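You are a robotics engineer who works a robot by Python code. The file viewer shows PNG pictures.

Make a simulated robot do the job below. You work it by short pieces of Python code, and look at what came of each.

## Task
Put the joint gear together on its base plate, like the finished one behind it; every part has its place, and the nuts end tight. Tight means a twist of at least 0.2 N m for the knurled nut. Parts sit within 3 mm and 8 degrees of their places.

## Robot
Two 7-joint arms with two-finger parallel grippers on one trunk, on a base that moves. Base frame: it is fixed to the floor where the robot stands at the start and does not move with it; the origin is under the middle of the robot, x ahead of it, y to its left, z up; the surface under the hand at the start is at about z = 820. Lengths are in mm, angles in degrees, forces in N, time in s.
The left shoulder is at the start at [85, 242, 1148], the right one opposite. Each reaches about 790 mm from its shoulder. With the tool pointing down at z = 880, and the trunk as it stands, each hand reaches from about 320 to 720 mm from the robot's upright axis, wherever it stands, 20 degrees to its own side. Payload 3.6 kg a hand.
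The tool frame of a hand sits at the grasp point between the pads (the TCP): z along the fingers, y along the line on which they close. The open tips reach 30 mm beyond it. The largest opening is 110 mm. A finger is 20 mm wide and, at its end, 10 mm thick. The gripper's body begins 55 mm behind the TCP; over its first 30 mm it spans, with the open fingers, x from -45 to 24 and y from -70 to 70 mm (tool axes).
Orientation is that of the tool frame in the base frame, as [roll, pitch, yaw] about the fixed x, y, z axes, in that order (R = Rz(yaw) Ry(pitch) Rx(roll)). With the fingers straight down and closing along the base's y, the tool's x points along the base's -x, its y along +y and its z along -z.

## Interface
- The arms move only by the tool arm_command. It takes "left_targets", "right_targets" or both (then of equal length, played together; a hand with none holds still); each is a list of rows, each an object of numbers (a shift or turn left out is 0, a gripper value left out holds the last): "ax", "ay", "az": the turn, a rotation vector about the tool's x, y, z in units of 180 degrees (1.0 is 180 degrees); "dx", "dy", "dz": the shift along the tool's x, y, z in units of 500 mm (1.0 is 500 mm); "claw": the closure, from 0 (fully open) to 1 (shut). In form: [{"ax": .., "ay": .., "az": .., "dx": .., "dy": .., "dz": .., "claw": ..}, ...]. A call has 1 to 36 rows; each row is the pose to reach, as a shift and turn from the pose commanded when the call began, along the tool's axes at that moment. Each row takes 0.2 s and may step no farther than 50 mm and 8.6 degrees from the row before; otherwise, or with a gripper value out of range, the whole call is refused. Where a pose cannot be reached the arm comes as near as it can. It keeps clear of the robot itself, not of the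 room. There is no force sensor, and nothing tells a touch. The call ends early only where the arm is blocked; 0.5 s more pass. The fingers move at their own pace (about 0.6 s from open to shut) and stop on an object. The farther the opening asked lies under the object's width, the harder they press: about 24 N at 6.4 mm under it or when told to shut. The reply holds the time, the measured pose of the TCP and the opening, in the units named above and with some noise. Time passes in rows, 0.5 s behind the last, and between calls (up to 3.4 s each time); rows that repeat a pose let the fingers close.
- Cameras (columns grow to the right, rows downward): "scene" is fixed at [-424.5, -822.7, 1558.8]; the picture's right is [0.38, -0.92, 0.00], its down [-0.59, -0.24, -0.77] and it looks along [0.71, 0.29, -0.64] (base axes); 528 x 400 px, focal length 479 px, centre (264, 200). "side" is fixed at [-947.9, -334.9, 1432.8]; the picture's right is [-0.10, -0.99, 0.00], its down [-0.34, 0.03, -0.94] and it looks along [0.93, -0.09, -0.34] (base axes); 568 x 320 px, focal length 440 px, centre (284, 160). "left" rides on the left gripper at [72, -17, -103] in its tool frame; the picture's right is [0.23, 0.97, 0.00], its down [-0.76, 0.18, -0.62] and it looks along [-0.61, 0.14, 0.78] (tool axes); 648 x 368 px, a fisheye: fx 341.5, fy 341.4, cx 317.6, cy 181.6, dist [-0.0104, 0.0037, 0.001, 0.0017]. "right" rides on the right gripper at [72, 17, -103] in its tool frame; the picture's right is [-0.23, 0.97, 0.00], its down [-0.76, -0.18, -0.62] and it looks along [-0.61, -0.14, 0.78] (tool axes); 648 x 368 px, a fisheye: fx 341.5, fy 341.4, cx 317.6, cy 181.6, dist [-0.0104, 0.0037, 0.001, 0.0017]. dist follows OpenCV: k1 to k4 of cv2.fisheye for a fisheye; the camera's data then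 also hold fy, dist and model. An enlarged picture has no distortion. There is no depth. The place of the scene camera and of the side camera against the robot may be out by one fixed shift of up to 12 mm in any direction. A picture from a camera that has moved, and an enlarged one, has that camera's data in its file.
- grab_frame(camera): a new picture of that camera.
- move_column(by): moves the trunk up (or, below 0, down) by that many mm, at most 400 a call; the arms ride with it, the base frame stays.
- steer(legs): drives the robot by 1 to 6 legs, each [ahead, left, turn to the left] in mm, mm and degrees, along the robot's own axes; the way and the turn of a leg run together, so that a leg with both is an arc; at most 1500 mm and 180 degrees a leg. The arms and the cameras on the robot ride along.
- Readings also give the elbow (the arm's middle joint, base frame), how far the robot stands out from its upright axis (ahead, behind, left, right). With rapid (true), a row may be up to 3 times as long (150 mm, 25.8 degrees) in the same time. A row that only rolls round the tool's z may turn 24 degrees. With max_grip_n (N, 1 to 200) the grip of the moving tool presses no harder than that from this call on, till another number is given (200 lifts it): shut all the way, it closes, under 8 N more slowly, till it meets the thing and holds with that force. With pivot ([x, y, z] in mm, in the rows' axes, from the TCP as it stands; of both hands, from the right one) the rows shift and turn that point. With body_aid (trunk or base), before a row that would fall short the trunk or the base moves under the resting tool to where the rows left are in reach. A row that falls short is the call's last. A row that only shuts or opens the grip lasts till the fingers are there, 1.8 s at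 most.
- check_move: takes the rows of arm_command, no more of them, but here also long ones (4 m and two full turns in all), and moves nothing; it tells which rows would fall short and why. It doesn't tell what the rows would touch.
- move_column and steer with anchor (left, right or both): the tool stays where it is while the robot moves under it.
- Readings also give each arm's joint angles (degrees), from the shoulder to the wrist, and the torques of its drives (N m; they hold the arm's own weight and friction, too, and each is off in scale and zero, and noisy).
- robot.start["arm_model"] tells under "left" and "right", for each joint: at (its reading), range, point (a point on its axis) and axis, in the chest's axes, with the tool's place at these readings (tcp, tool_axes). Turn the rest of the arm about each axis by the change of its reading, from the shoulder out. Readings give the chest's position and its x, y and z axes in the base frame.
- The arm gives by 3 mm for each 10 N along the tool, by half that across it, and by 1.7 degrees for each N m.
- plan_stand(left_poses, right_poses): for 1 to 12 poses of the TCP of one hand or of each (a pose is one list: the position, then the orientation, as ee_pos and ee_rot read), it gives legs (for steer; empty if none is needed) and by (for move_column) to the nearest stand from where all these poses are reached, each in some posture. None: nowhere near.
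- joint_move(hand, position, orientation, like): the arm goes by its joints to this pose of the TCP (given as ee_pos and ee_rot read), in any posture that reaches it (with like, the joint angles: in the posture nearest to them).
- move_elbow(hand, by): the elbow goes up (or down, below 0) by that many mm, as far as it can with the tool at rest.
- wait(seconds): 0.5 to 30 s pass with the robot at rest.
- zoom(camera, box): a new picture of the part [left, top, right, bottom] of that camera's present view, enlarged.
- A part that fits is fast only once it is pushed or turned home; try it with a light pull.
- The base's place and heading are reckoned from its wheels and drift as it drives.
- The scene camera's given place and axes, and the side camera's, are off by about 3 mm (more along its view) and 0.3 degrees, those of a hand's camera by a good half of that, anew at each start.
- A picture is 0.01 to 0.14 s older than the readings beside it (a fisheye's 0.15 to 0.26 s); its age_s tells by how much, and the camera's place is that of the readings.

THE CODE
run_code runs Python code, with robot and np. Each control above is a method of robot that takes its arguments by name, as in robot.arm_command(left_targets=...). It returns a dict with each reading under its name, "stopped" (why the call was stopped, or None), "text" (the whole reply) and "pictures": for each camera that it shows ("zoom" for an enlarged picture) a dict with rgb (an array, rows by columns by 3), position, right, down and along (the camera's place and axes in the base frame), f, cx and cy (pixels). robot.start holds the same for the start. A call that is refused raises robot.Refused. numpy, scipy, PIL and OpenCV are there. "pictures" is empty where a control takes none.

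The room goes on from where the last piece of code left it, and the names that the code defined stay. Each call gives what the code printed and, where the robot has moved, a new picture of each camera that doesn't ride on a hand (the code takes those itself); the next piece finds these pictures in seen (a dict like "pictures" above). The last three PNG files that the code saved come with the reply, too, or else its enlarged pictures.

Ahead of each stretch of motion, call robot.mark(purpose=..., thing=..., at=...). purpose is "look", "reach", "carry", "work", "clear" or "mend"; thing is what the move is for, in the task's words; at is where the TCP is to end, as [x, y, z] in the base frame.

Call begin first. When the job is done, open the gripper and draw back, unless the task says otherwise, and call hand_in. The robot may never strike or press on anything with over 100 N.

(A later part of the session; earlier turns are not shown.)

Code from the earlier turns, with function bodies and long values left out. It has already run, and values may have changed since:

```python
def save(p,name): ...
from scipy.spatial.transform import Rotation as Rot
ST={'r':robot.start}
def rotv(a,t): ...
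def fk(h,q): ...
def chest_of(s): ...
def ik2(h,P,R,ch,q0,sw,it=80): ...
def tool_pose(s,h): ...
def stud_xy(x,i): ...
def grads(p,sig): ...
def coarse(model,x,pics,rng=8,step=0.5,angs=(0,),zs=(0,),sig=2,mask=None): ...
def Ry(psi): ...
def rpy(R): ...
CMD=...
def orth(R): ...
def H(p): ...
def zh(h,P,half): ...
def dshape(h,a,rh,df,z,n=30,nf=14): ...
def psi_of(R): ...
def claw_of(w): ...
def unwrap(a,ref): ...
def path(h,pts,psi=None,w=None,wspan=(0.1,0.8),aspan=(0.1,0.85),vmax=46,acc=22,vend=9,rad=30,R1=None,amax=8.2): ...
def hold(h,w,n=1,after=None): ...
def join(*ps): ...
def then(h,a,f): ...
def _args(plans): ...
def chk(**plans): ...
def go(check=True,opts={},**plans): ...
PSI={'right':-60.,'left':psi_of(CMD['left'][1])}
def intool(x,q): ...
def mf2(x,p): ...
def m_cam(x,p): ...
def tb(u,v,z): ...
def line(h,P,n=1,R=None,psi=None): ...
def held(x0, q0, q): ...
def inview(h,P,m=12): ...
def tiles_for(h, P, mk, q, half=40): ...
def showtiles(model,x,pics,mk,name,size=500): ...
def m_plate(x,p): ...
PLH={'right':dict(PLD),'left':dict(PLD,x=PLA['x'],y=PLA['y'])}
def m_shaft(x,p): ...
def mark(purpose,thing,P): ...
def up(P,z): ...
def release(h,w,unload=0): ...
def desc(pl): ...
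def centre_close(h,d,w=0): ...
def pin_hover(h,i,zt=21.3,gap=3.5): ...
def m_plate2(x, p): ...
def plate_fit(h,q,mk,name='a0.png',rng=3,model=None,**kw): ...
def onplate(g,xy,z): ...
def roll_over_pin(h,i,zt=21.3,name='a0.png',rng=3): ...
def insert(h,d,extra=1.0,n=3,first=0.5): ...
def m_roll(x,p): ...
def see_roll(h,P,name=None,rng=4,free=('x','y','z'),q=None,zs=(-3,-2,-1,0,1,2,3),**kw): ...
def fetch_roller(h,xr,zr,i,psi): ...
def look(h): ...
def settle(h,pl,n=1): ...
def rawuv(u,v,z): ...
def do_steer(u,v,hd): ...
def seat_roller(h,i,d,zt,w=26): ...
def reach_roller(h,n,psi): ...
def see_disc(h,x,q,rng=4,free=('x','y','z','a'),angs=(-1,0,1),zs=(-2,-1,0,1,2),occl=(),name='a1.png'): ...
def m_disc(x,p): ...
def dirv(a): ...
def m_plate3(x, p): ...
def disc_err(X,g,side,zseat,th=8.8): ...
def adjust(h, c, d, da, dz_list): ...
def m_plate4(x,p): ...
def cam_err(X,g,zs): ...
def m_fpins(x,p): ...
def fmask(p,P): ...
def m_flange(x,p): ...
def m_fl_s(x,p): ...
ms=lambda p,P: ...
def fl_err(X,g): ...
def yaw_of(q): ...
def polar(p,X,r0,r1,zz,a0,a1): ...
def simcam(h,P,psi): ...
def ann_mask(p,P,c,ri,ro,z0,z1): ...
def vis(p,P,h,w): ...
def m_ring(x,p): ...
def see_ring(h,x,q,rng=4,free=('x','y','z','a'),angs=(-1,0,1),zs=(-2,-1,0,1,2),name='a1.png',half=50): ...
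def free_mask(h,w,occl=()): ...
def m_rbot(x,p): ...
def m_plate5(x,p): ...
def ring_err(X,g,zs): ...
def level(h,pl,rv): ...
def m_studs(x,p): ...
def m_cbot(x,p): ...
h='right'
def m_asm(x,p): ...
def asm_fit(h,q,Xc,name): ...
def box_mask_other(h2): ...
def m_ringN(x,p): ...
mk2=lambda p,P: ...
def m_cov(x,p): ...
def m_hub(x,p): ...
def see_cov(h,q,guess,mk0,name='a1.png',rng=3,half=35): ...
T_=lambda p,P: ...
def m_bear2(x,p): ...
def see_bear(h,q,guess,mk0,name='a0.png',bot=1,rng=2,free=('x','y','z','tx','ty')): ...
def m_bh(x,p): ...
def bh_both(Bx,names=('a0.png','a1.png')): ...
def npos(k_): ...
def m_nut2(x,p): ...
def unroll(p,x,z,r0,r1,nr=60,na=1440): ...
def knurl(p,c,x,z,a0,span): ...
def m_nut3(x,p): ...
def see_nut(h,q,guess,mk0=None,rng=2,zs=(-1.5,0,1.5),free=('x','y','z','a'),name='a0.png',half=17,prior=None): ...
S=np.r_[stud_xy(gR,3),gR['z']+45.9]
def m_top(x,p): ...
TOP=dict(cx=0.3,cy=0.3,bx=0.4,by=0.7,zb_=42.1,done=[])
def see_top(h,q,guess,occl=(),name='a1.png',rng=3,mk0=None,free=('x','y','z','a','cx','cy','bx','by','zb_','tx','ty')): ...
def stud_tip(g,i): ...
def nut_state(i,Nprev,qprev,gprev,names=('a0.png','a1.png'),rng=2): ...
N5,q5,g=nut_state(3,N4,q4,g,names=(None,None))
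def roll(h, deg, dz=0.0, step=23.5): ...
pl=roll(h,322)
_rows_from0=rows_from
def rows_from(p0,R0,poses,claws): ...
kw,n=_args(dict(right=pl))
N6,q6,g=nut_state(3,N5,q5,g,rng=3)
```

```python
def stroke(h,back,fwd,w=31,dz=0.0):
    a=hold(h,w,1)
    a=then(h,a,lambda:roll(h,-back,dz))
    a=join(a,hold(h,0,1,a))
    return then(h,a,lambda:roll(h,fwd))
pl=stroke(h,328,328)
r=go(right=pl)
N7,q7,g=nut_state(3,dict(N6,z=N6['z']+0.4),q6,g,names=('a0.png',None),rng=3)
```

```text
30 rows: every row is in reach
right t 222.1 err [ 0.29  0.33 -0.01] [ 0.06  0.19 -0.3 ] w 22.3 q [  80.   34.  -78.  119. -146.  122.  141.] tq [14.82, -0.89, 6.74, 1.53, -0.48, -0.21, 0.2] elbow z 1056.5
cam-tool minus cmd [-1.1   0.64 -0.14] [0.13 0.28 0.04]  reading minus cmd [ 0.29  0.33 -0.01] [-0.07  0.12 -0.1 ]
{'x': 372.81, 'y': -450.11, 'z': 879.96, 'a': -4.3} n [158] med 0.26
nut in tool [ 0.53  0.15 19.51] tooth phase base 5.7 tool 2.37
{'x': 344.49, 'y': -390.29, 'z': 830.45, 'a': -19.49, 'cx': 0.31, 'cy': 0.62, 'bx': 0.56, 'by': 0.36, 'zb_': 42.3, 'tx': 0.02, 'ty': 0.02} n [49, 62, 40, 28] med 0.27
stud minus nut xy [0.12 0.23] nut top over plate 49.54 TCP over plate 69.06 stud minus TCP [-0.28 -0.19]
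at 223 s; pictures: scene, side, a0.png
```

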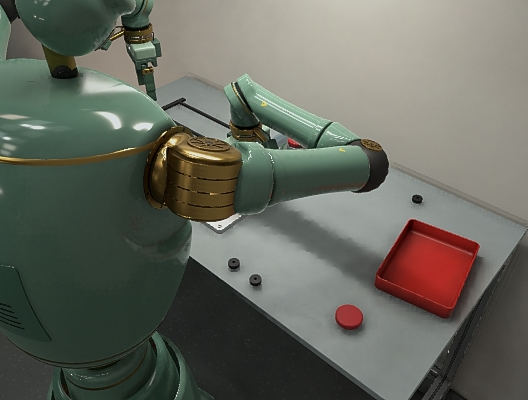

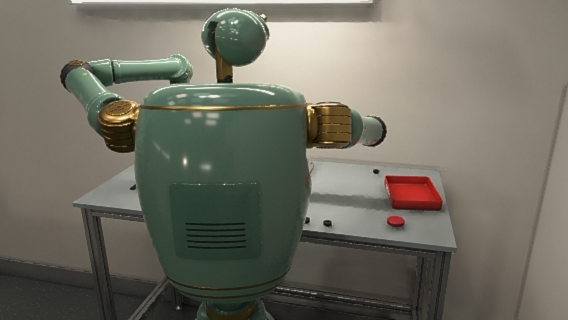

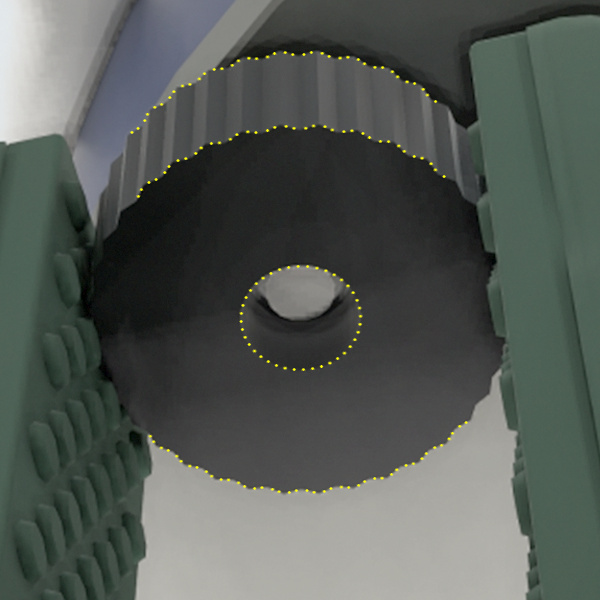

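```python
r=go(right=stroke(h,328,328))
r=go(check=False,right=stroke(h,328,328))
N8,q8,g=nut_state(3,dict(N7,z=N7['z']-1.8),q7,g,names=('a0.png',None),rng=3)
ql=look('left'); save(zh('left',S+[0,0,-5],25),'a2.png')
```

```text
30 rows: every row is in reach
right t 230.1 err [ 0.29  0.43 -0.51] [-0.  -0.  -0.1] w 22.7 q [  80.   34.  -78.  119. -146.  121.  141.] tq [14.57, 0.29, 6.47, 2.34, -0.34, 0.12, 0.22] elbow z 1056.5
right t 237.4 err [ 0.19 -0.07 -0.01] [ 0.03  0.1  -0.4 ] w 22.8 q [  80.   35.  -78.  119. -146.  121.  141.] tq [15.05, -0.66, 6.94, 1.34, -0.7, -0.19, 0.23] elbow z 1056.5
cam-tool minus cmd [-1.19 -0.3  -0.78] [ 0.12  0.16 -0.32]  reading minus cmd [ 0.19 -0.07 -0.01] [ 0.03  0.1  -0.4 ]
{'x': 372.86, 'y': -450.72, 'z': 877.47, 'a': -2.06} n [162] med 0.25
nut in tool [ 0.18  0.15 21.36] tooth phase base 7.94 tool 4.96
{'x': 344.6, 'y': -390.9, 'z': 829.69, 'a': -19.51, 'cx': 0.41, 'cy': 0.61, 'bx': 0.6, 'by': 0.32, 'zb_': 42.29, 'tx': 0.0, 'ty': 0.0} n [49, 61, 40, 28] med 0.26
stud minus nut xy [0.14 0.24] nut top over plate 47.78 TCP over plate 69.14 stud minus TCP [-0.12  0.15]
cam-tool minus cmd [0.18 1.05 0.71] [ 0.    0.08 -0.31]  reading minus cmd [ 0.24 -0.42 -1.8 ] [ 0.14  0.15 -0.2 ]
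at 238 s; pictures: scene, side, a0.png, a2.png
```

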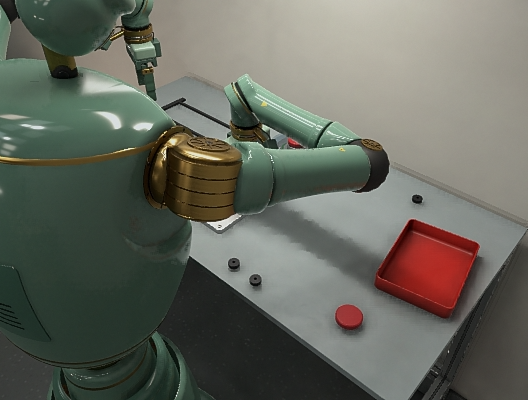

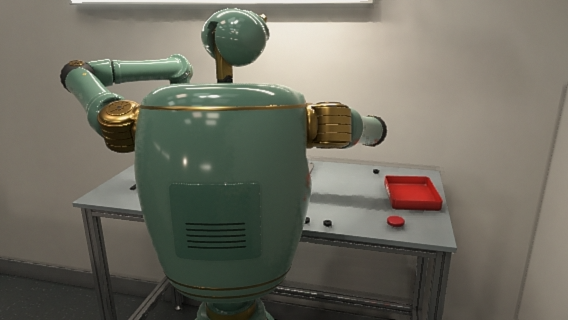

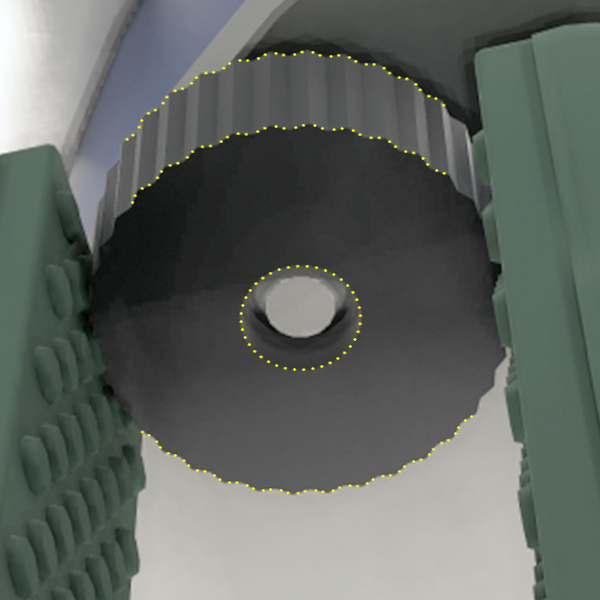

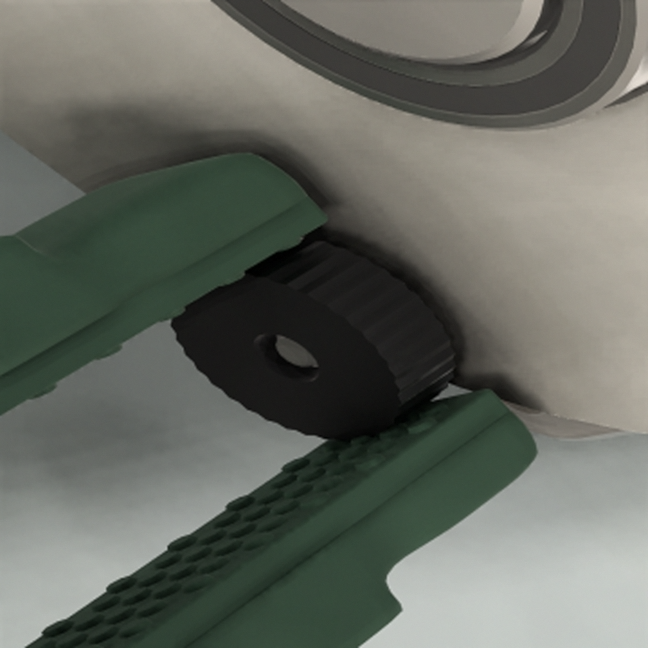

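```python
def nut_quick(Nprev,qprev,name=None):
    q=look(h); Nn=see_nut(h,q,held(Nprev,qprev,q),rng=1.0,zs=(-1,0,1),name=name); print('   tq7',ST['r'][h+'_joint torques'][6],'psi',round(PSI[h],1)); return Nn,q
r=go(right=stroke(h,328,117))
Nc,qc=nut_quick(N8,q8); turned=117
for k_ in range(4):
    ph=Nc['rel']; r=go(check=False,right=roll(h,47)); turned+=47; Nc,qc=nut_quick(Nc,qc,'a0.png')
    d=(Nc['rel']-ph+5)%10-5; print('turned',turned,'slip mod 10',round(d,2))
    if abs(d)>0.8 or abs(r[h+'_joint torques'][6]-0.2)>0.12: break
```

```text
21 rows: every row is in reach
right t 243.4 err [ 1.39 -1.57  1.29] [-0.22  0.05 -0.3 ] w 22.3 q [ 108.   33. -109.  119. -118.   88.  -51.] tq [13.28, -1.78, 6.05, 0.83, -0.11, -0.5, 0.24] elbow z 1172.3
cam-tool minus cmd [0.74 0.39 1.81] [-0.09 -0.09 -0.29]  reading minus cmd [ 1.39 -1.57  1.29] [-0.22  0.05 -0.3 ]
{'x': 375.08, 'y': -449.53, 'z': 879.03, 'a': 0.46} n [156] med 0.22
nut in tool [ 0.43  0.1  22.39] tooth phase base 0.46 tool 6.45
   tq7 0.18 psi -56
right t 244.7 err [0.89 0.23 0.89] [-0.28  0.3   0.3 ] w 22.6 q [ 103.   34. -103.  119. -122.   95.   -7.] tq [13.94, -0.21, 5.57, 0.59, -0.34, 0.0, 0.35] elbow z 1147.8
cam-tool minus cmd [0.54 0.34 1.14] [-0.28  0.31  0.24]  reading minus cmd [0.89 0.23 0.89] [-0.28  0.3   0.2 ]
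{'x': 374.16, 'y': -451.19, 'z': 878.31, 'a': 1.86} n [161] med 0.28
nut in tool [-1.22  0.1  22.45] tooth phase base 1.86 tool 4.32
   tq7 0.09 psi -103
turned 164 slip mod 10 -2.13
at 245 s; pictures: scene, side, a0.png
```

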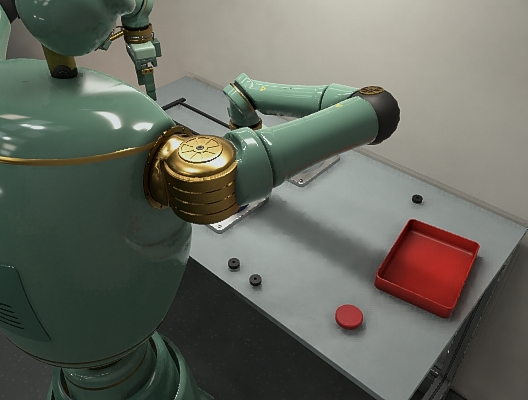

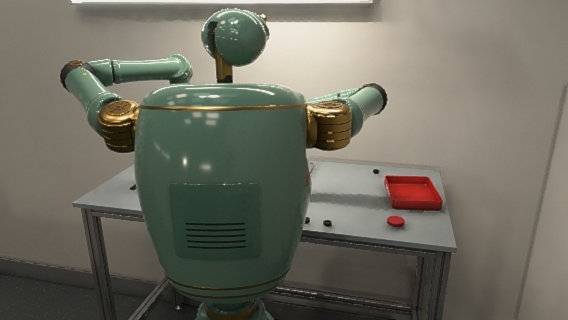

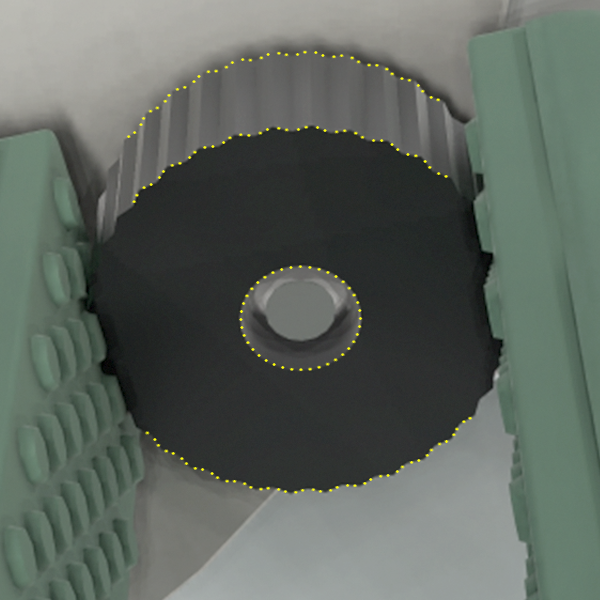

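```python
vals=[]
for k_ in range(6):
    rr=robot.grab_frame(camera='right'); print({k:v for k,v in rr.items() if k in('clock','right_joint torques','right_ee_rot','right_gripper_width')})
print(rr['text'][:600])
```

```text
{}
{}
{}
{}
{}
{}
taken
at 245 s; pictures: none, as the robot has not moved
```

```python
def readings(n=4):
    out=[]
    for k_ in range(n):
        rr=robot.wait(seconds=0.5); ST['r']=rr; ST['rested']=rr['clock']; p_,R_=tool_pose(rr,h)
        out.append(np.r_[rr[h+'_joint torques'][4:],np.degrees(Rot.from_matrix(R_@CMD[h][1].T).as_rotvec()),p_-CMD[h][0],rr[h+'_gripper_width'],rr[h+'_joint angles'][6]]); print(out[-1])
    return np.array(out)
rd=readings(4)
Nd,qd,g=nut_state(3,Nc,qc,g,names=('a0.png','a1.png'),rng=3)
```

```text
[-0.14  0.2   0.19 -0.14  0.33  0.2   0.89  0.23  0.89 22.5  -7.1 ]
[-0.13  0.    0.11 -0.14  0.33  0.2   0.89  0.23  0.89 22.5  -7.1 ]
[-0.33  0.05  0.25 -0.14  0.33  0.2   0.89  0.13  0.89 22.5  -7.1 ]
[-0.33  0.03  0.29 -0.2   0.25  0.2   0.89  0.23  0.89 22.5  -7.1 ]
cam-tool minus cmd [0.5  0.37 1.2 ] [-0.27  0.28  0.23]  reading minus cmd [0.89 0.23 0.89] [-0.2   0.25  0.2 ]
{'x': 374.13, 'y': -451.14, 'z': 878.36, 'a': 1.83} n [161] med 0.26
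nut in tool [-1.21  0.1  22.45] tooth phase base 1.83 tool 4.3
{'x': 345.7, 'y': -391.67, 'z': 831.12, 'a': -19.6, 'cx': 0.15, 'cy': 0.44, 'bx': 0.91, 'by': 0.53, 'zb_': 42.41, 'tx': -0.07, 'ty': 0.04} n [96, 86, 40, 42, 53, 66, 68, 39] med 0.33
stud minus nut xy [-0.09 -0.1 ] nut top over plate 47.19 TCP over plate 69.63 stud minus TCP [-0.76 -1.28]
at 247 s; pictures: scene, side, a0.png, a1.png
```

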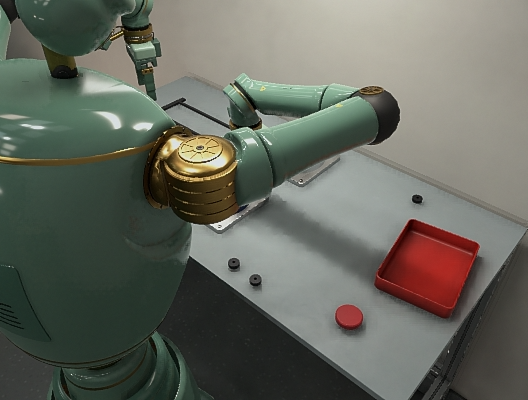

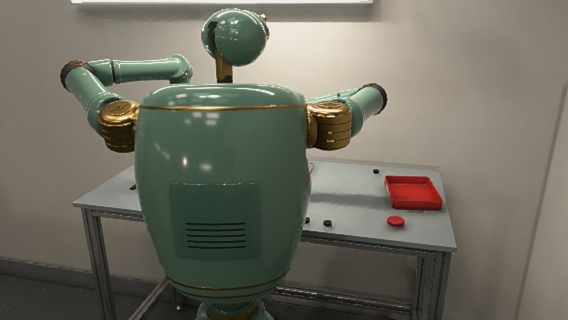

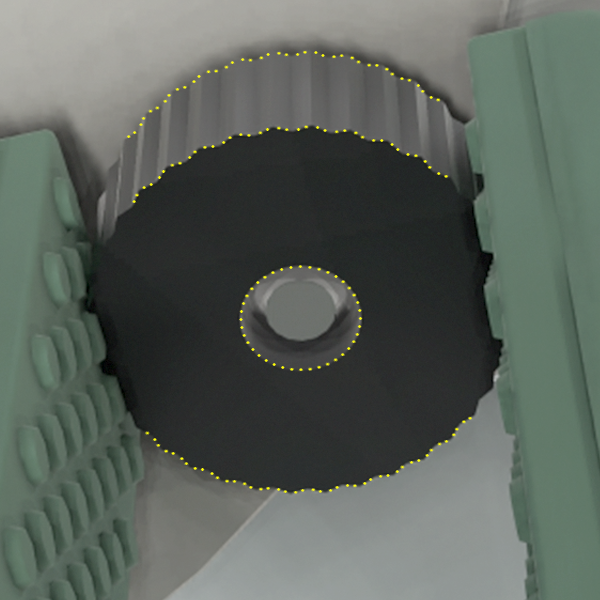

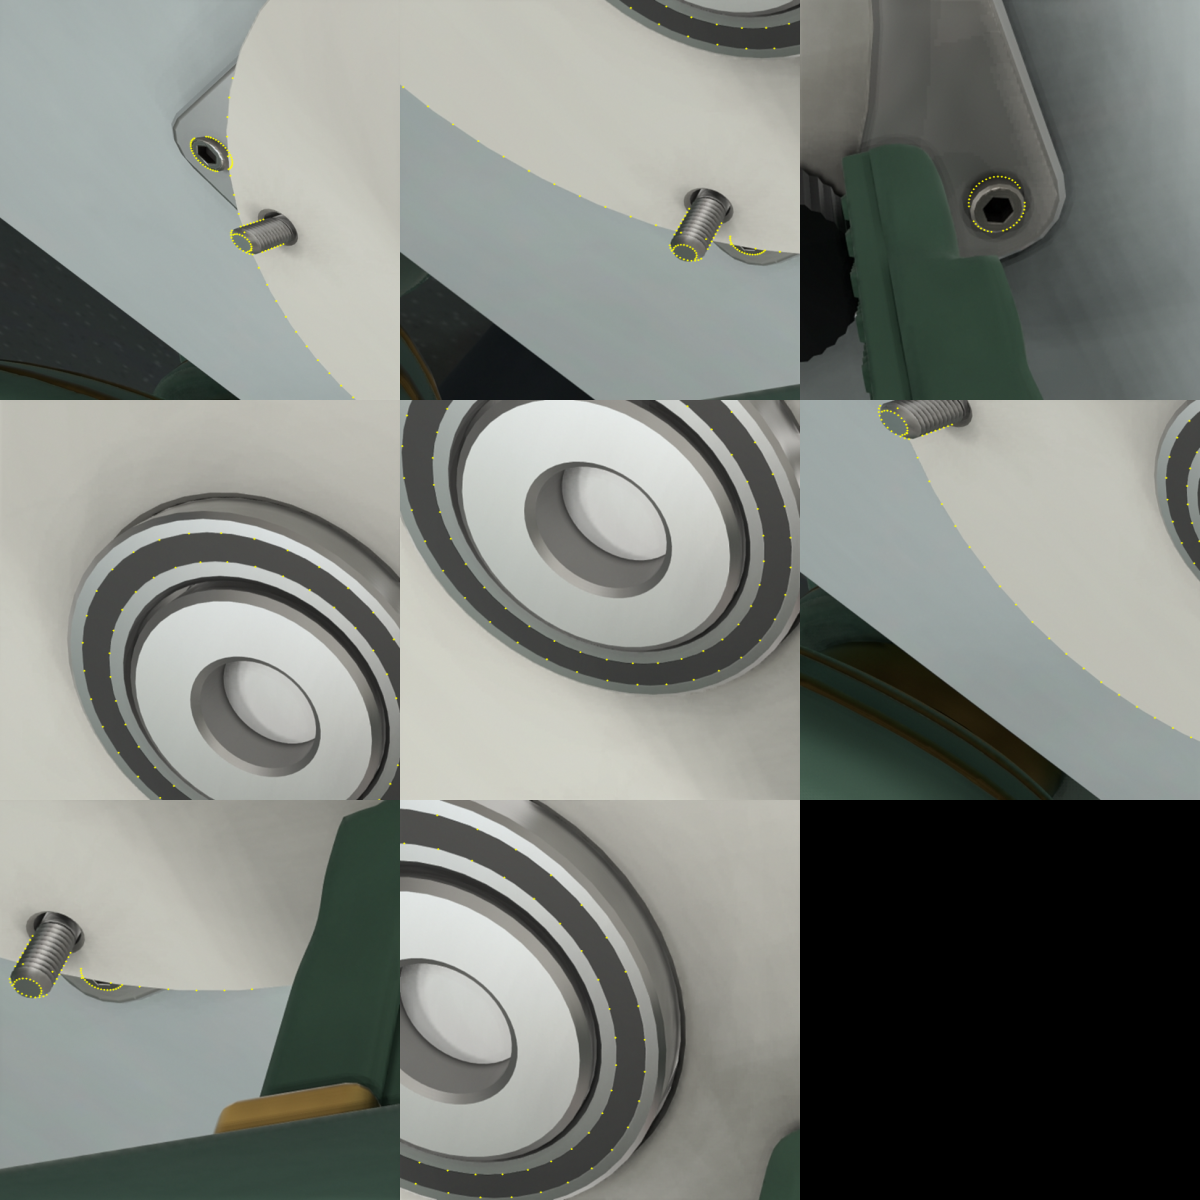

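```python
def roll_list(h,degs):
    p0,R0=CMD[h]
    return dict(poses=[(p0.copy(),R0@rotv([0,0,1],np.radians(d))) for d in degs],claws=[None]*len(degs),psi=PSI[h]-degs[-1],w=None)
r=go(check=False,right=roll_list(h,[8,15,19.5,22,23.3,24.2,25]))
rd=readings(3)
Ne,qe=nut_quick(Nd,qd,'a0.png')
```

```text
right t 248.9 err [0.89 0.13 1.19] [0.03 0.14 0.4 ] w 23.1 q [ 100.   35. -100.  119. -125.   98.   16.] tq [14.66, -1.18, 6.66, 0.26, -0.33, -0.03, 0.34] elbow z 1134.9
[-0.41 -0.14  0.2   0.03  0.14  0.3   0.89  0.13  1.19 22.4  16.2 ]
[-0.6  -0.4   0.28  0.03  0.14  0.3   0.89  0.13  1.19 22.4  16.2 ]
[-0.59 -0.11  0.25  0.03  0.14  0.3   0.99  0.13  1.19 22.4  16.2 ]
cam-tool minus cmd [ 0.91 -1.19  0.04] [0.05 0.14 0.21]  reading minus cmd [0.99 0.13 1.19] [0.03 0.14 0.3 ]
{'x': 374.8, 'y': -451.86, 'z': 877.35, 'a': -4.81} n [158] med 0.25
nut in tool [-0.5   0.1  22.29] tooth phase base 5.19 tool 2.68
   tq7 0.25 psi -128
at 250 s; pictures: scene, side, a0.png
```

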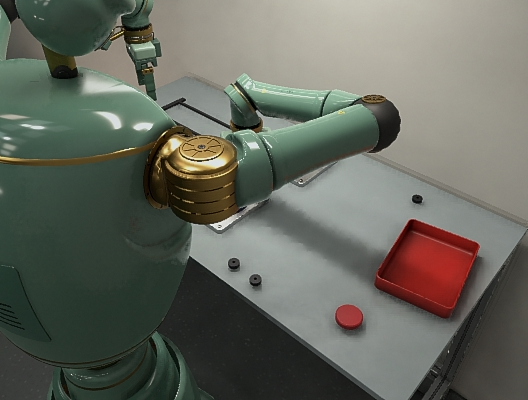

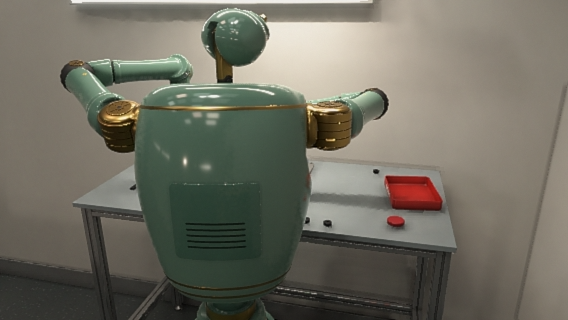

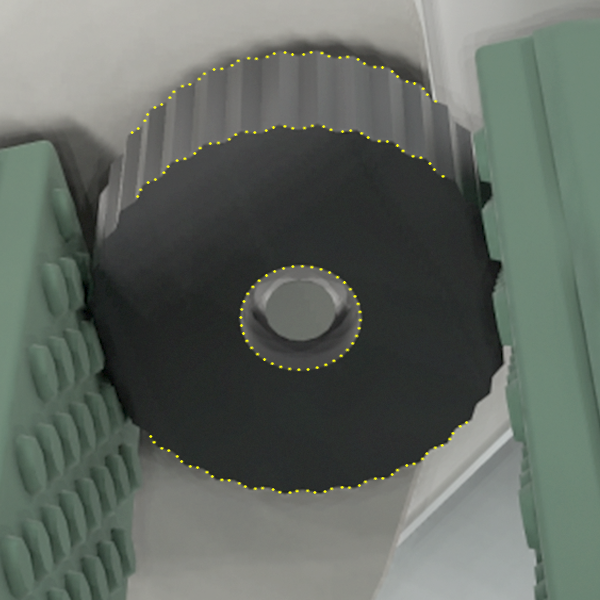

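```python
def jac(h,r):
    cp,cR=chest_of(r); p,Rc,pts,ax=fk(h,r[h+'_joint angles']); return np.vstack([cR@np.cross(ax,p-pts).T/1000,cR@ax.T]),cp+cR@p,cR@Rc
J,p_,R_=jac(h,ST['r']); print(J.round(3))
r=go(check=False,right=roll_list(h,[3,5.2,6.4,7]))
rd=readings(2)
Nf,qf=nut_quick(Ne,qe,'a0.png')
```

```text
[[ 0.24  0.09  0.16 -0.3  -0.18 -0.11 -0.  ]
 [-0.03 -0.34  0.18  0.11  0.04 -0.12 -0.  ]
 [ 0.33 -0.    0.29  0.02  0.   -0.    0.  ]
 [-0.1  -0.02  0.76  0.13  0.2  -0.65 -0.  ]
 [-0.99  0.   -0.66  0.12  0.97  0.57  0.  ]
 [ 0.   -1.   -0.01  0.98 -0.15 -0.5  -1.  ]]
right t 251.4 err [1.09 0.13 1.19] [ 0.18  0.09 -0.1 ] w 22.7 q [  98.   35.  -98.  119. -126.   99.   23.] tq [13.13, -0.56, 5.44, 1.31, -0.11, 0.2, 0.22] elbow z 1132.7
[ 0.03  0.2   0.17  0.18  0.09 -0.2   1.09  0.13  1.19 22.7  23.1 ]
[-0.13  0.19  0.22  0.18  0.09 -0.2   1.09  0.13  1.19 22.7  23.1 ]
cam-tool minus cmd [-0.01 -1.64  0.16] [ 0.22  0.18 -0.22]  reading minus cmd [1.09 0.13 1.19] [ 0.18  0.09 -0.2 ]
{'x': 373.69, 'y': -452.25, 'z': 877.53, 'a': -4.8} n [159] med 0.17
nut in tool [-0.64  0.09 22.25] tooth phase base 5.2 tool 0.12
   tq7 0.22 psi -135
at 252 s; pictures: scene, side, a0.png
```

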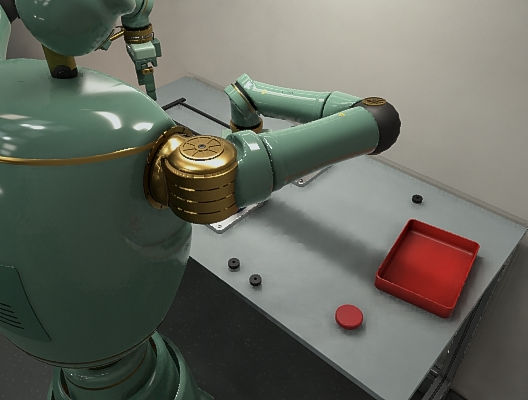

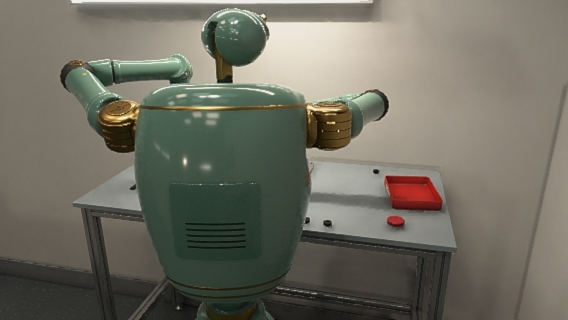

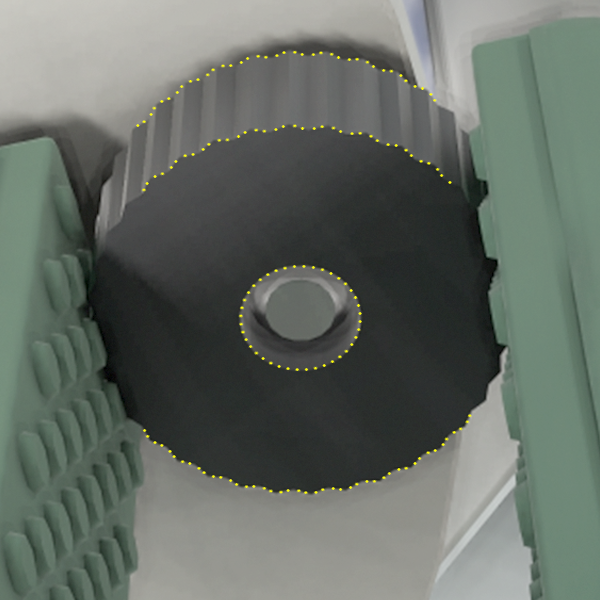

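```python
Pn=CMD[h][0].copy(); r0=dict(ST['r'])
r=go(check=False,right=line(h,Pn+[0,0,6.5],3))
rd=readings(1); print(ST['r']['right_joint torques'])
Ng,qg,g=nut_state(3,dict(Nf,z=Nf['z']-0.5),qf,g,names=('a0.png',None),rng=3)
```

```text
right t 253.4 err [ 1.39 -1.17 -4.61] [ 0.23  0.44 -0.4 ] w 22.8 q [  99.   35.  -98.  119. -126.   99.   23.] tq [20.27, -0.18, 10.15, 0.98, -0.38, 0.01, 0.01] elbow z 1134.6
[-0.56 -0.08  0.03  0.23  0.44 -0.3   1.39 -1.17 -4.21 22.7  23.  ]
[19.85, -0.57, 9.99, 0.71, -0.56, -0.08, 0.03]
cam-tool minus cmd [ 0.28 -1.29 -3.29] [ 0.22  0.45 -0.33]  reading minus cmd [ 1.39 -1.17 -4.21] [ 0.23  0.44 -0.3 ]
{'x': 373.81, 'y': -451.89, 'z': 878.99, 'a': -4.65} n [160] med 0.2
nut in tool [-0.69  0.08 23.83] tooth phase base 5.35 tool 0.38
{'x': 345.21, 'y': -392.28, 'z': 831.91, 'a': -19.66, 'cx': 0.02, 'cy': 0.51, 'bx': 1.05, 'by': 0.42, 'zb_': 42.46, 'tx': 0.09, 'ty': 0.13} n [95, 44, 40, 54, 31, 96, 59] med 0.32
stud minus nut xy [-0.25 -0.11] nut top over plate 47.23 TCP over plate 71.06 stud minus TCP [-1.03 -0.38]
at 254 s; pictures: scene, side, a0.png
```

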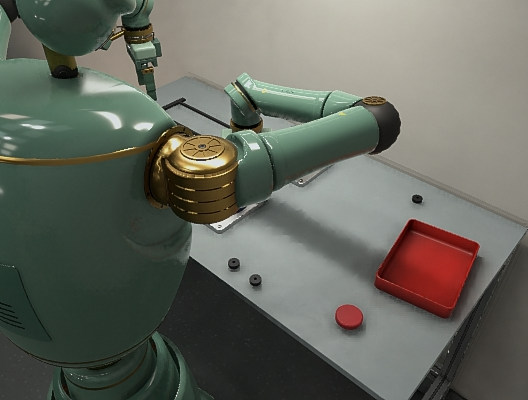

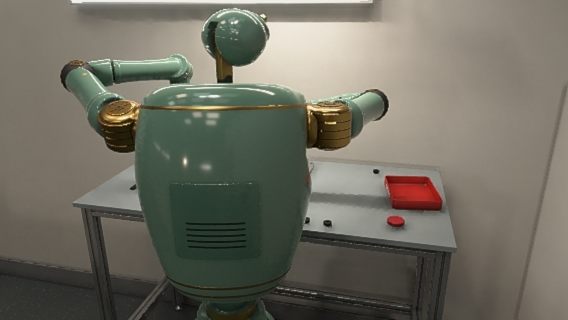

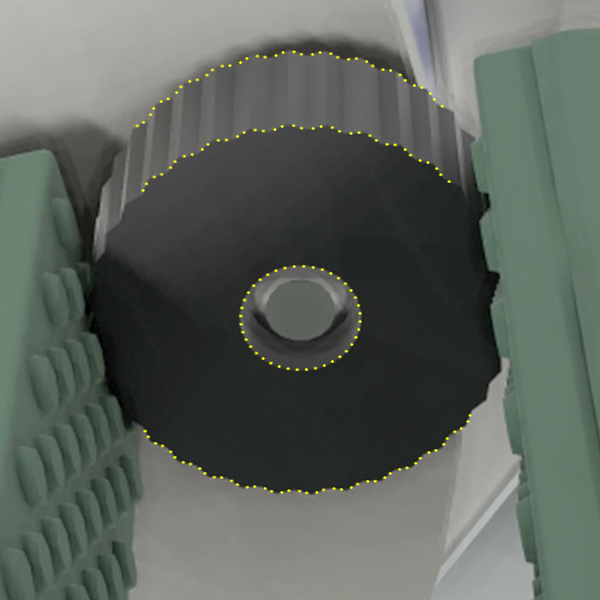

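```python
TOP['done']=[3]; TOP.update(cx=0.3,cy=0.55,bx=0.7,by=0.4,zb_=42.35)
mark('clear','knurled nut',CMD[h][0])
r=go(check=False,right=hold(h,40,1))
off=np.array([5.2,-0.2,-0.3])
N0=npos('n4'); P0=CMD[h][0]; Ph=up(N0,N0[2]+30+10)
pl=path(h,[up(P0+0.03*(Ph-P0),925),up(Ph+0.12*(P0-Ph),915),Ph],psi=-32,aspan=(0.02,0.93),rad=35)
desc(pl); print(len(pl['poses']))
ok=chk(right=then(h,pl,lambda:line(h,up(N0,N0[2]+21),2)))
if ok:
    mark('reach','knurled nut',up(N0,N0[2]+21))
    r=go(check=False,right=pl)
    q=look(h); save(q,'a1.png'); Nn=see_nut(h,q,dict(x=N0[0],y=N0[1],z=N0[2]),rng=4)
```

```text
right t 254.7 err [1.19 0.73 0.39] [-0.31  0.19  0.1 ] w 39.7 q [ 100.   35.  -98.  119. -126.  100.   23.] tq [14.0, -1.67, 5.83, 1.12, -0.18, -0.08, 0.19] elbow z 1140.4
[[514, -309, 921], [536, -335, 924], [556, -358, 923], [574, -379, 922], [591, -399, 921], [607, -417, 921], [623, -435, 920], [638, -453, 919], [654, -472, 919], [670, -490, 918], [687, -510, 917], [705, -531, 916], [725, -554, 913], [746, -578, 898], [758, -593, 881], [765, -601, 872]]
16
18 rows: every row is in reach
right t 258.4 err [-0.25 -0.81  0.32] [-0.09  0.44 -0.1 ] w 39.7 q [ 102.   47. -113.   51. -101.   88. -158.] tq [16.43, -1.39, 4.32, -1.12, -0.18, -0.14, 0.2] elbow z 1139.9
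cam-tool minus cmd [ 1.89 -0.63  0.01] [-0.22  0.28  0.09]  reading minus cmd [ 1.55 -0.01 -0.08] [-0.17  0.38 -0.1 ]
{'x': 519.07, 'y': -824.17, 'z': 832.29, 'a': -1.74} n [196] med 0.08
nut in tool [ 0.44 -0.4  39.61] tooth phase base 8.26 tool 9.87
at 259 s; pictures: scene, side, a1.png, a0.png
```

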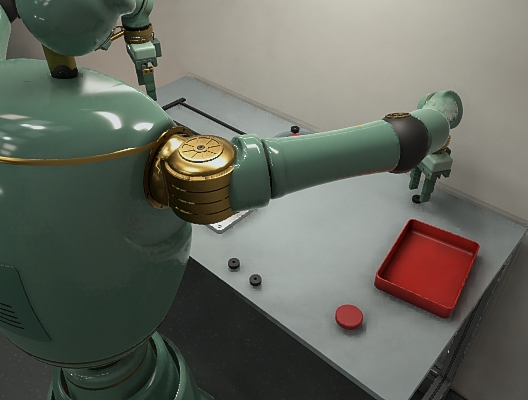

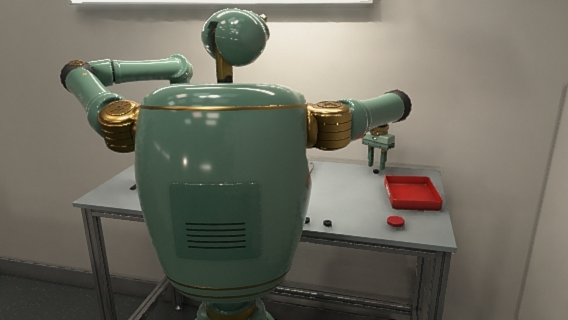

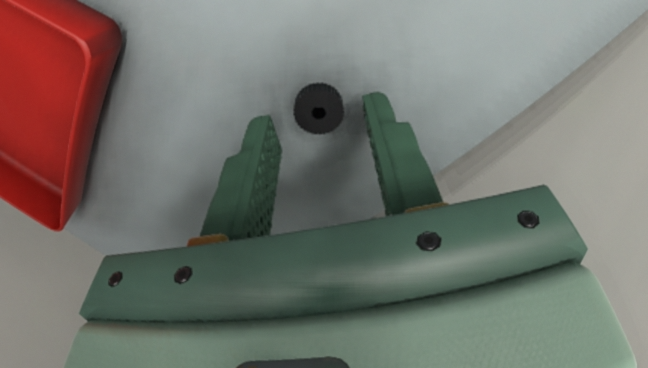

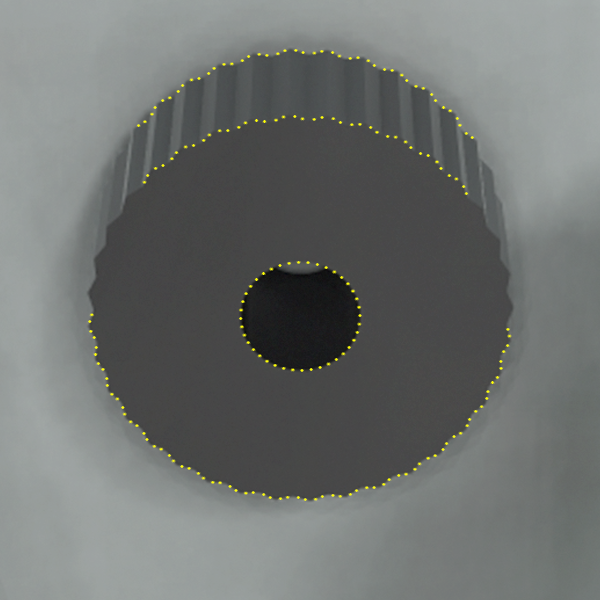

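```python
def grip_nut(Nn,q):
    it=intool(Nn,q); P=CMD[h][0]+CMD[h][1]@(it-[0,0,21.0])
    a=line(h,P,3); a['claws']=[claw_of(32)]*3
    r=go(right=join(a,hold(h,0,1,a)))
    qn=look(h); return see_nut(h,qn,Nn,name='a1.png'),qn
N1,qn=grip_nut(Nn,q)
gR=dict(PLH['right'],x=346.2,y=-391.2,z=830.4,a=-19.62)
it=intool(N1,qn); S=np.r_[stud_xy(gR,1),gR['z']+45.9]; psi=68
P0=CMD[h][0]; Ph=S+[0,0,3.0+13]-Ry(psi)@it-[0,0,0.6]; print(Ph)
pl=path(h,[up(P0+0.08*(Ph-P0),912),up(Ph,927),Ph],psi=psi,aspan=(0.2,0.93),rad=35)
desc(pl)
def j7s(pl,sw=72):
    ch=chest_of(ST['r']); qq_=ST['r']['right_joint angles']; js=[]
    for p_,R_ in pl['poses']:
        qq_,e,el=ik2('right',p_,R_,ch,qq_,sw); js.append(round(qq_[6]))
    print(js)
j7s(pl); 
pl2=then(h,pl,lambda:line(h,Ph-[0,0,12],1)); pl2=then(h,pl2,lambda:roll(h,310)); chk(right=pl2)
```

```text
4 rows: every row is in reach
right t 260.3 err [ 0.13 -0.01  0.42] [0.03 0.28 0.  ] w 22.6 q [  99.   47. -112.   50. -100.   85. -158.] tq [16.43, -1.32, 4.06, -1.02, -0.09, -0.05, 0.15] elbow z 1125.2
cam-tool minus cmd [ 0.49 -0.78 -0.85] [-0.06  0.08  0.05]  reading minus cmd [ 0.13 -0.01  0.42] [0.03 0.28 0.  ]
{'x': 518.05, 'y': -824.3, 'z': 831.09, 'a': -1.6} n [158] med 0.13
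nut in tool [-0.22  0.11 21.34] tooth phase base 8.4 tool 0.05
[ 317.84 -331.81  913.04]
[[756, -591, 871], [738, -572, 901], [711, -540, 913], [682, -508, 915], [657, -480, 916], [636, -456, 917], [616, -434, 918], [597, -413, 918], [579, -393, 919], [561, -373, 920], [543, -352, 921], [524, -332, 922], [504, -310, 923], [483, -286, 924], [459, -259, 925], [433, -230, 926], [415, -210, 924], [411, -205, 913]]
[-154, -147, -138, -135, -135, -136, -138, -140, -142, -145, -147, -150, -152, -154, -156, -157, -154, -152]
33 rows: every row is in reach
at 261 s; pictures: scene, side, a1.png
```

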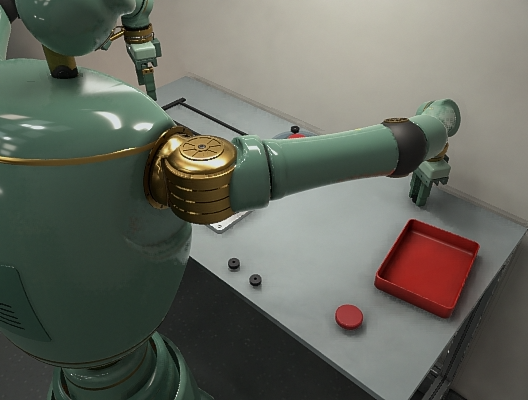

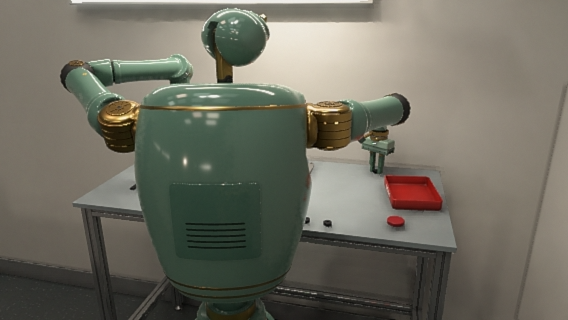

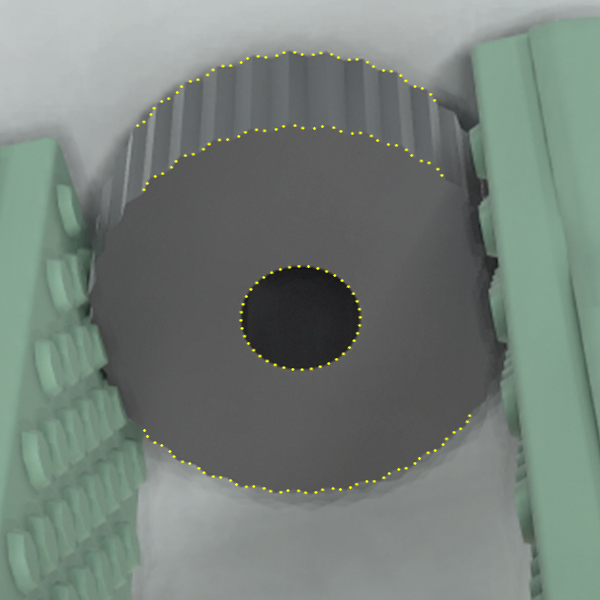

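```python
mark('carry','knurled nut',Ph-[0,0,12])
r=go(check=False,right=pl)
def nut_hover(i,N1,qn,gguess,rng=3):
    q=look(h); save(q,'a2.png'); N2=see_nut(h,q,held(N1,qn,q),rng=1,zs=(0,),name=None)
    g=see_top(h,q,gguess,[(N2['x'],N2['y'],12.8,N2['z']-9.5,N2['z'])],rng=rng)
    nb=q['tp']+q['tR']@(0.5*(intool(N1,qn)+intool(N2,q))+[0,0,13]); d=stud_tip(g,i)-nb; print('stud tip minus nut bottom',d); return N2,q,g,d
N2,q,g,d=nut_hover(1,N1,qn,dict(gR,z=gR['z']+0.4))
ql=look('left'); save(zh('left',S+[0,0,3],30),'a0.png')
```

```text
right t 264.9 err [0.56 0.71 0.66] [ 0.13  0.29 -0.2 ] w 22.6 q [ 111.   11. -108.  119. -113.   85. -153.] tq [13.55, -0.02, 5.59, 0.35, -0.19, -0.17, 0.21] elbow z 1189.4
cam-tool minus cmd [-1.46  1.58  0.19] [ 0.13  0.35 -0.13]  reading minus cmd [0.56 0.51 0.56] [ 0.13  0.29 -0.2 ]
{'x': 316.39, 'y': -329.89, 'z': 891.66, 'a': -1.76} n [164] med 0.31
nut in tool [-0.31  0.09 21.58] tooth phase base 8.24 tool 0.08
{'x': 344.99, 'y': -388.88, 'z': 830.16, 'a': -19.66, 'cx': 0.62, 'cy': 0.48, 'bx': 0.37, 'by': 0.61, 'zb_': 42.45, 'tx': 0.05, 'ty': -0.07} n [75, 31, 40, 61, 55, 30] med 0.18
stud tip minus nut bottom [ 0.41  0.61 -2.7 ]
cam-tool minus cmd [0.38 1.05 0.71] [-0.    0.08 -0.3 ]  reading minus cmd [ 2.14  1.48 -2.9 ] [ 0.14  0.15 -0.2 ]
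at 265 s; pictures: scene, side, a2.png, a1.png, a0.png
```

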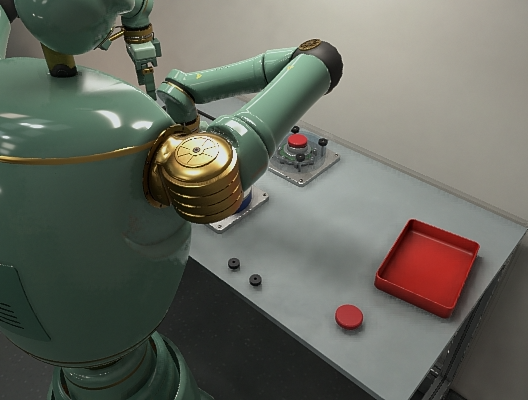

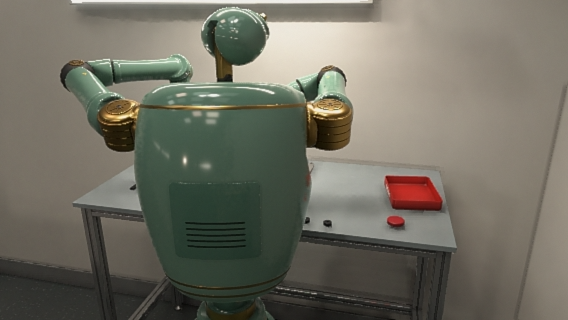

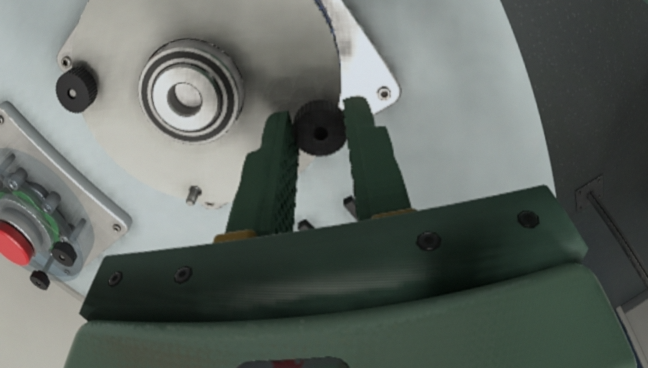

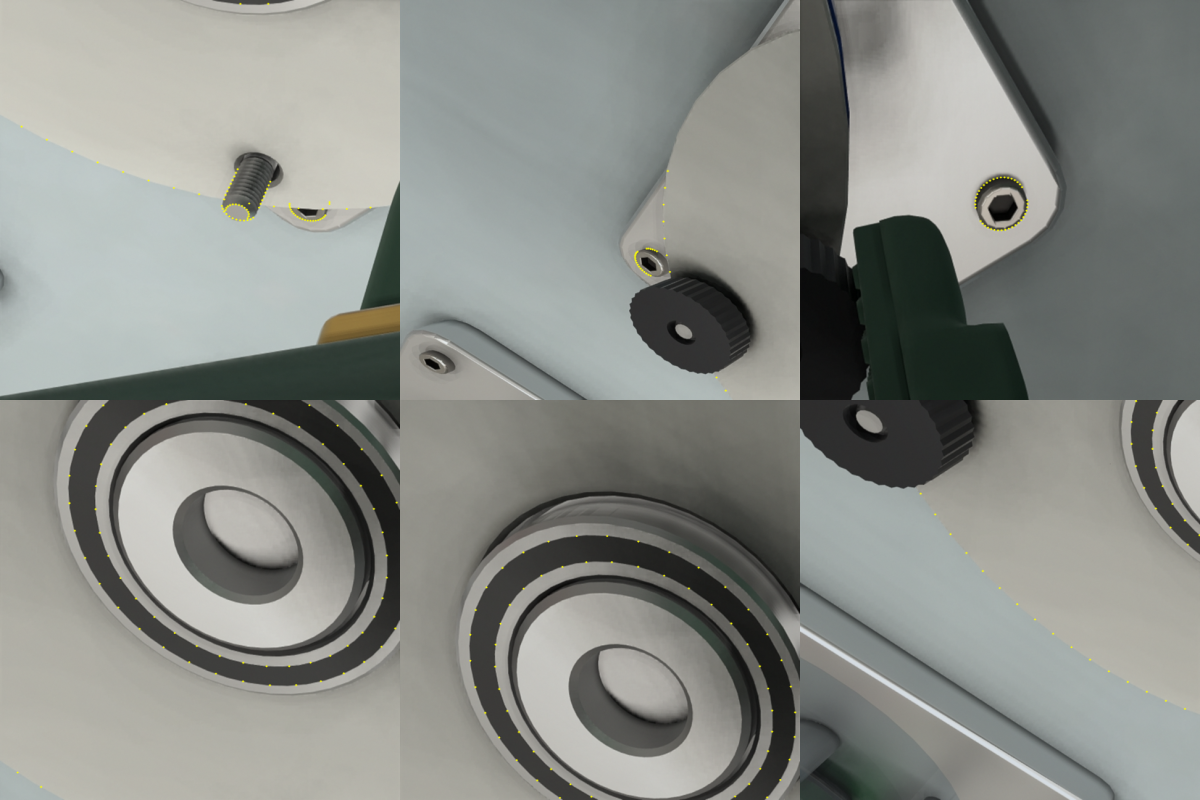

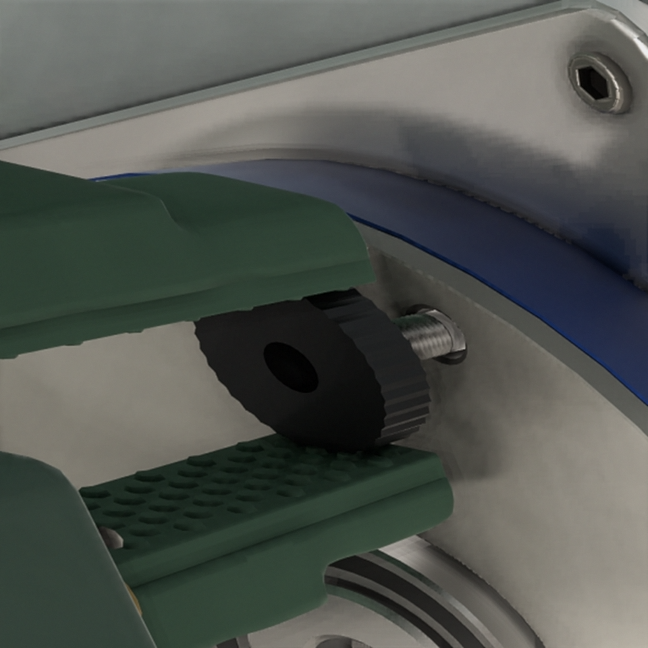

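```python
def nut_down(d,extra=2.3):
    tot=-d[2]+7.54+extra
    return adjust(h,np.zeros(3),[d[0],d[1]],0,[-0.35*-d[2],d[2]-1.2,d[2]-5.5,-tot])
r=go(right=nut_down(d))
N3,q3,g=nut_state(1,N2,q,g,names=('a0.png',None),rng=3)
```

```text
4 rows: every row is in reach
right t 266.4 err [-0.25  0.6   3.9 ] [ 0.13  0.29 -0.2 ] w 22.6 q [ 110.   11. -109.  118. -114.   84. -152.] tq [12.24, -0.12, 4.23, 0.21, -0.38, -0.15, 0.22] elbow z 1187.4
cam-tool minus cmd [-2.59  1.61  4.15] [ 0.08  0.39 -0.19]  reading minus cmd [-0.25  0.6   3.9 ] [ 0.13  0.29 -0.2 ]
{'x': 315.58, 'y': -329.28, 'z': 883.19, 'a': -1.35} n [164] med 0.21
nut in tool [-0.25  0.14 21.46] tooth phase base 8.65 tool 0.54
{'x': 343.7, 'y': -388.95, 'z': 832.08, 'a': -19.57, 'cx': 0.69, 'cy': 0.53, 'bx': 0.49, 'by': 0.89, 'zb_': 42.42, 'tx': 0.12, 'ty': -0.02} n [72, 43, 40, 52, 47, 31] med 0.28
stud minus nut xy [-0.23 -0.17] nut top over plate 50.99 TCP over plate 72.46 stud minus TCP [-0.31  0.14]
at 267 s; pictures: scene, side, a0.png
```

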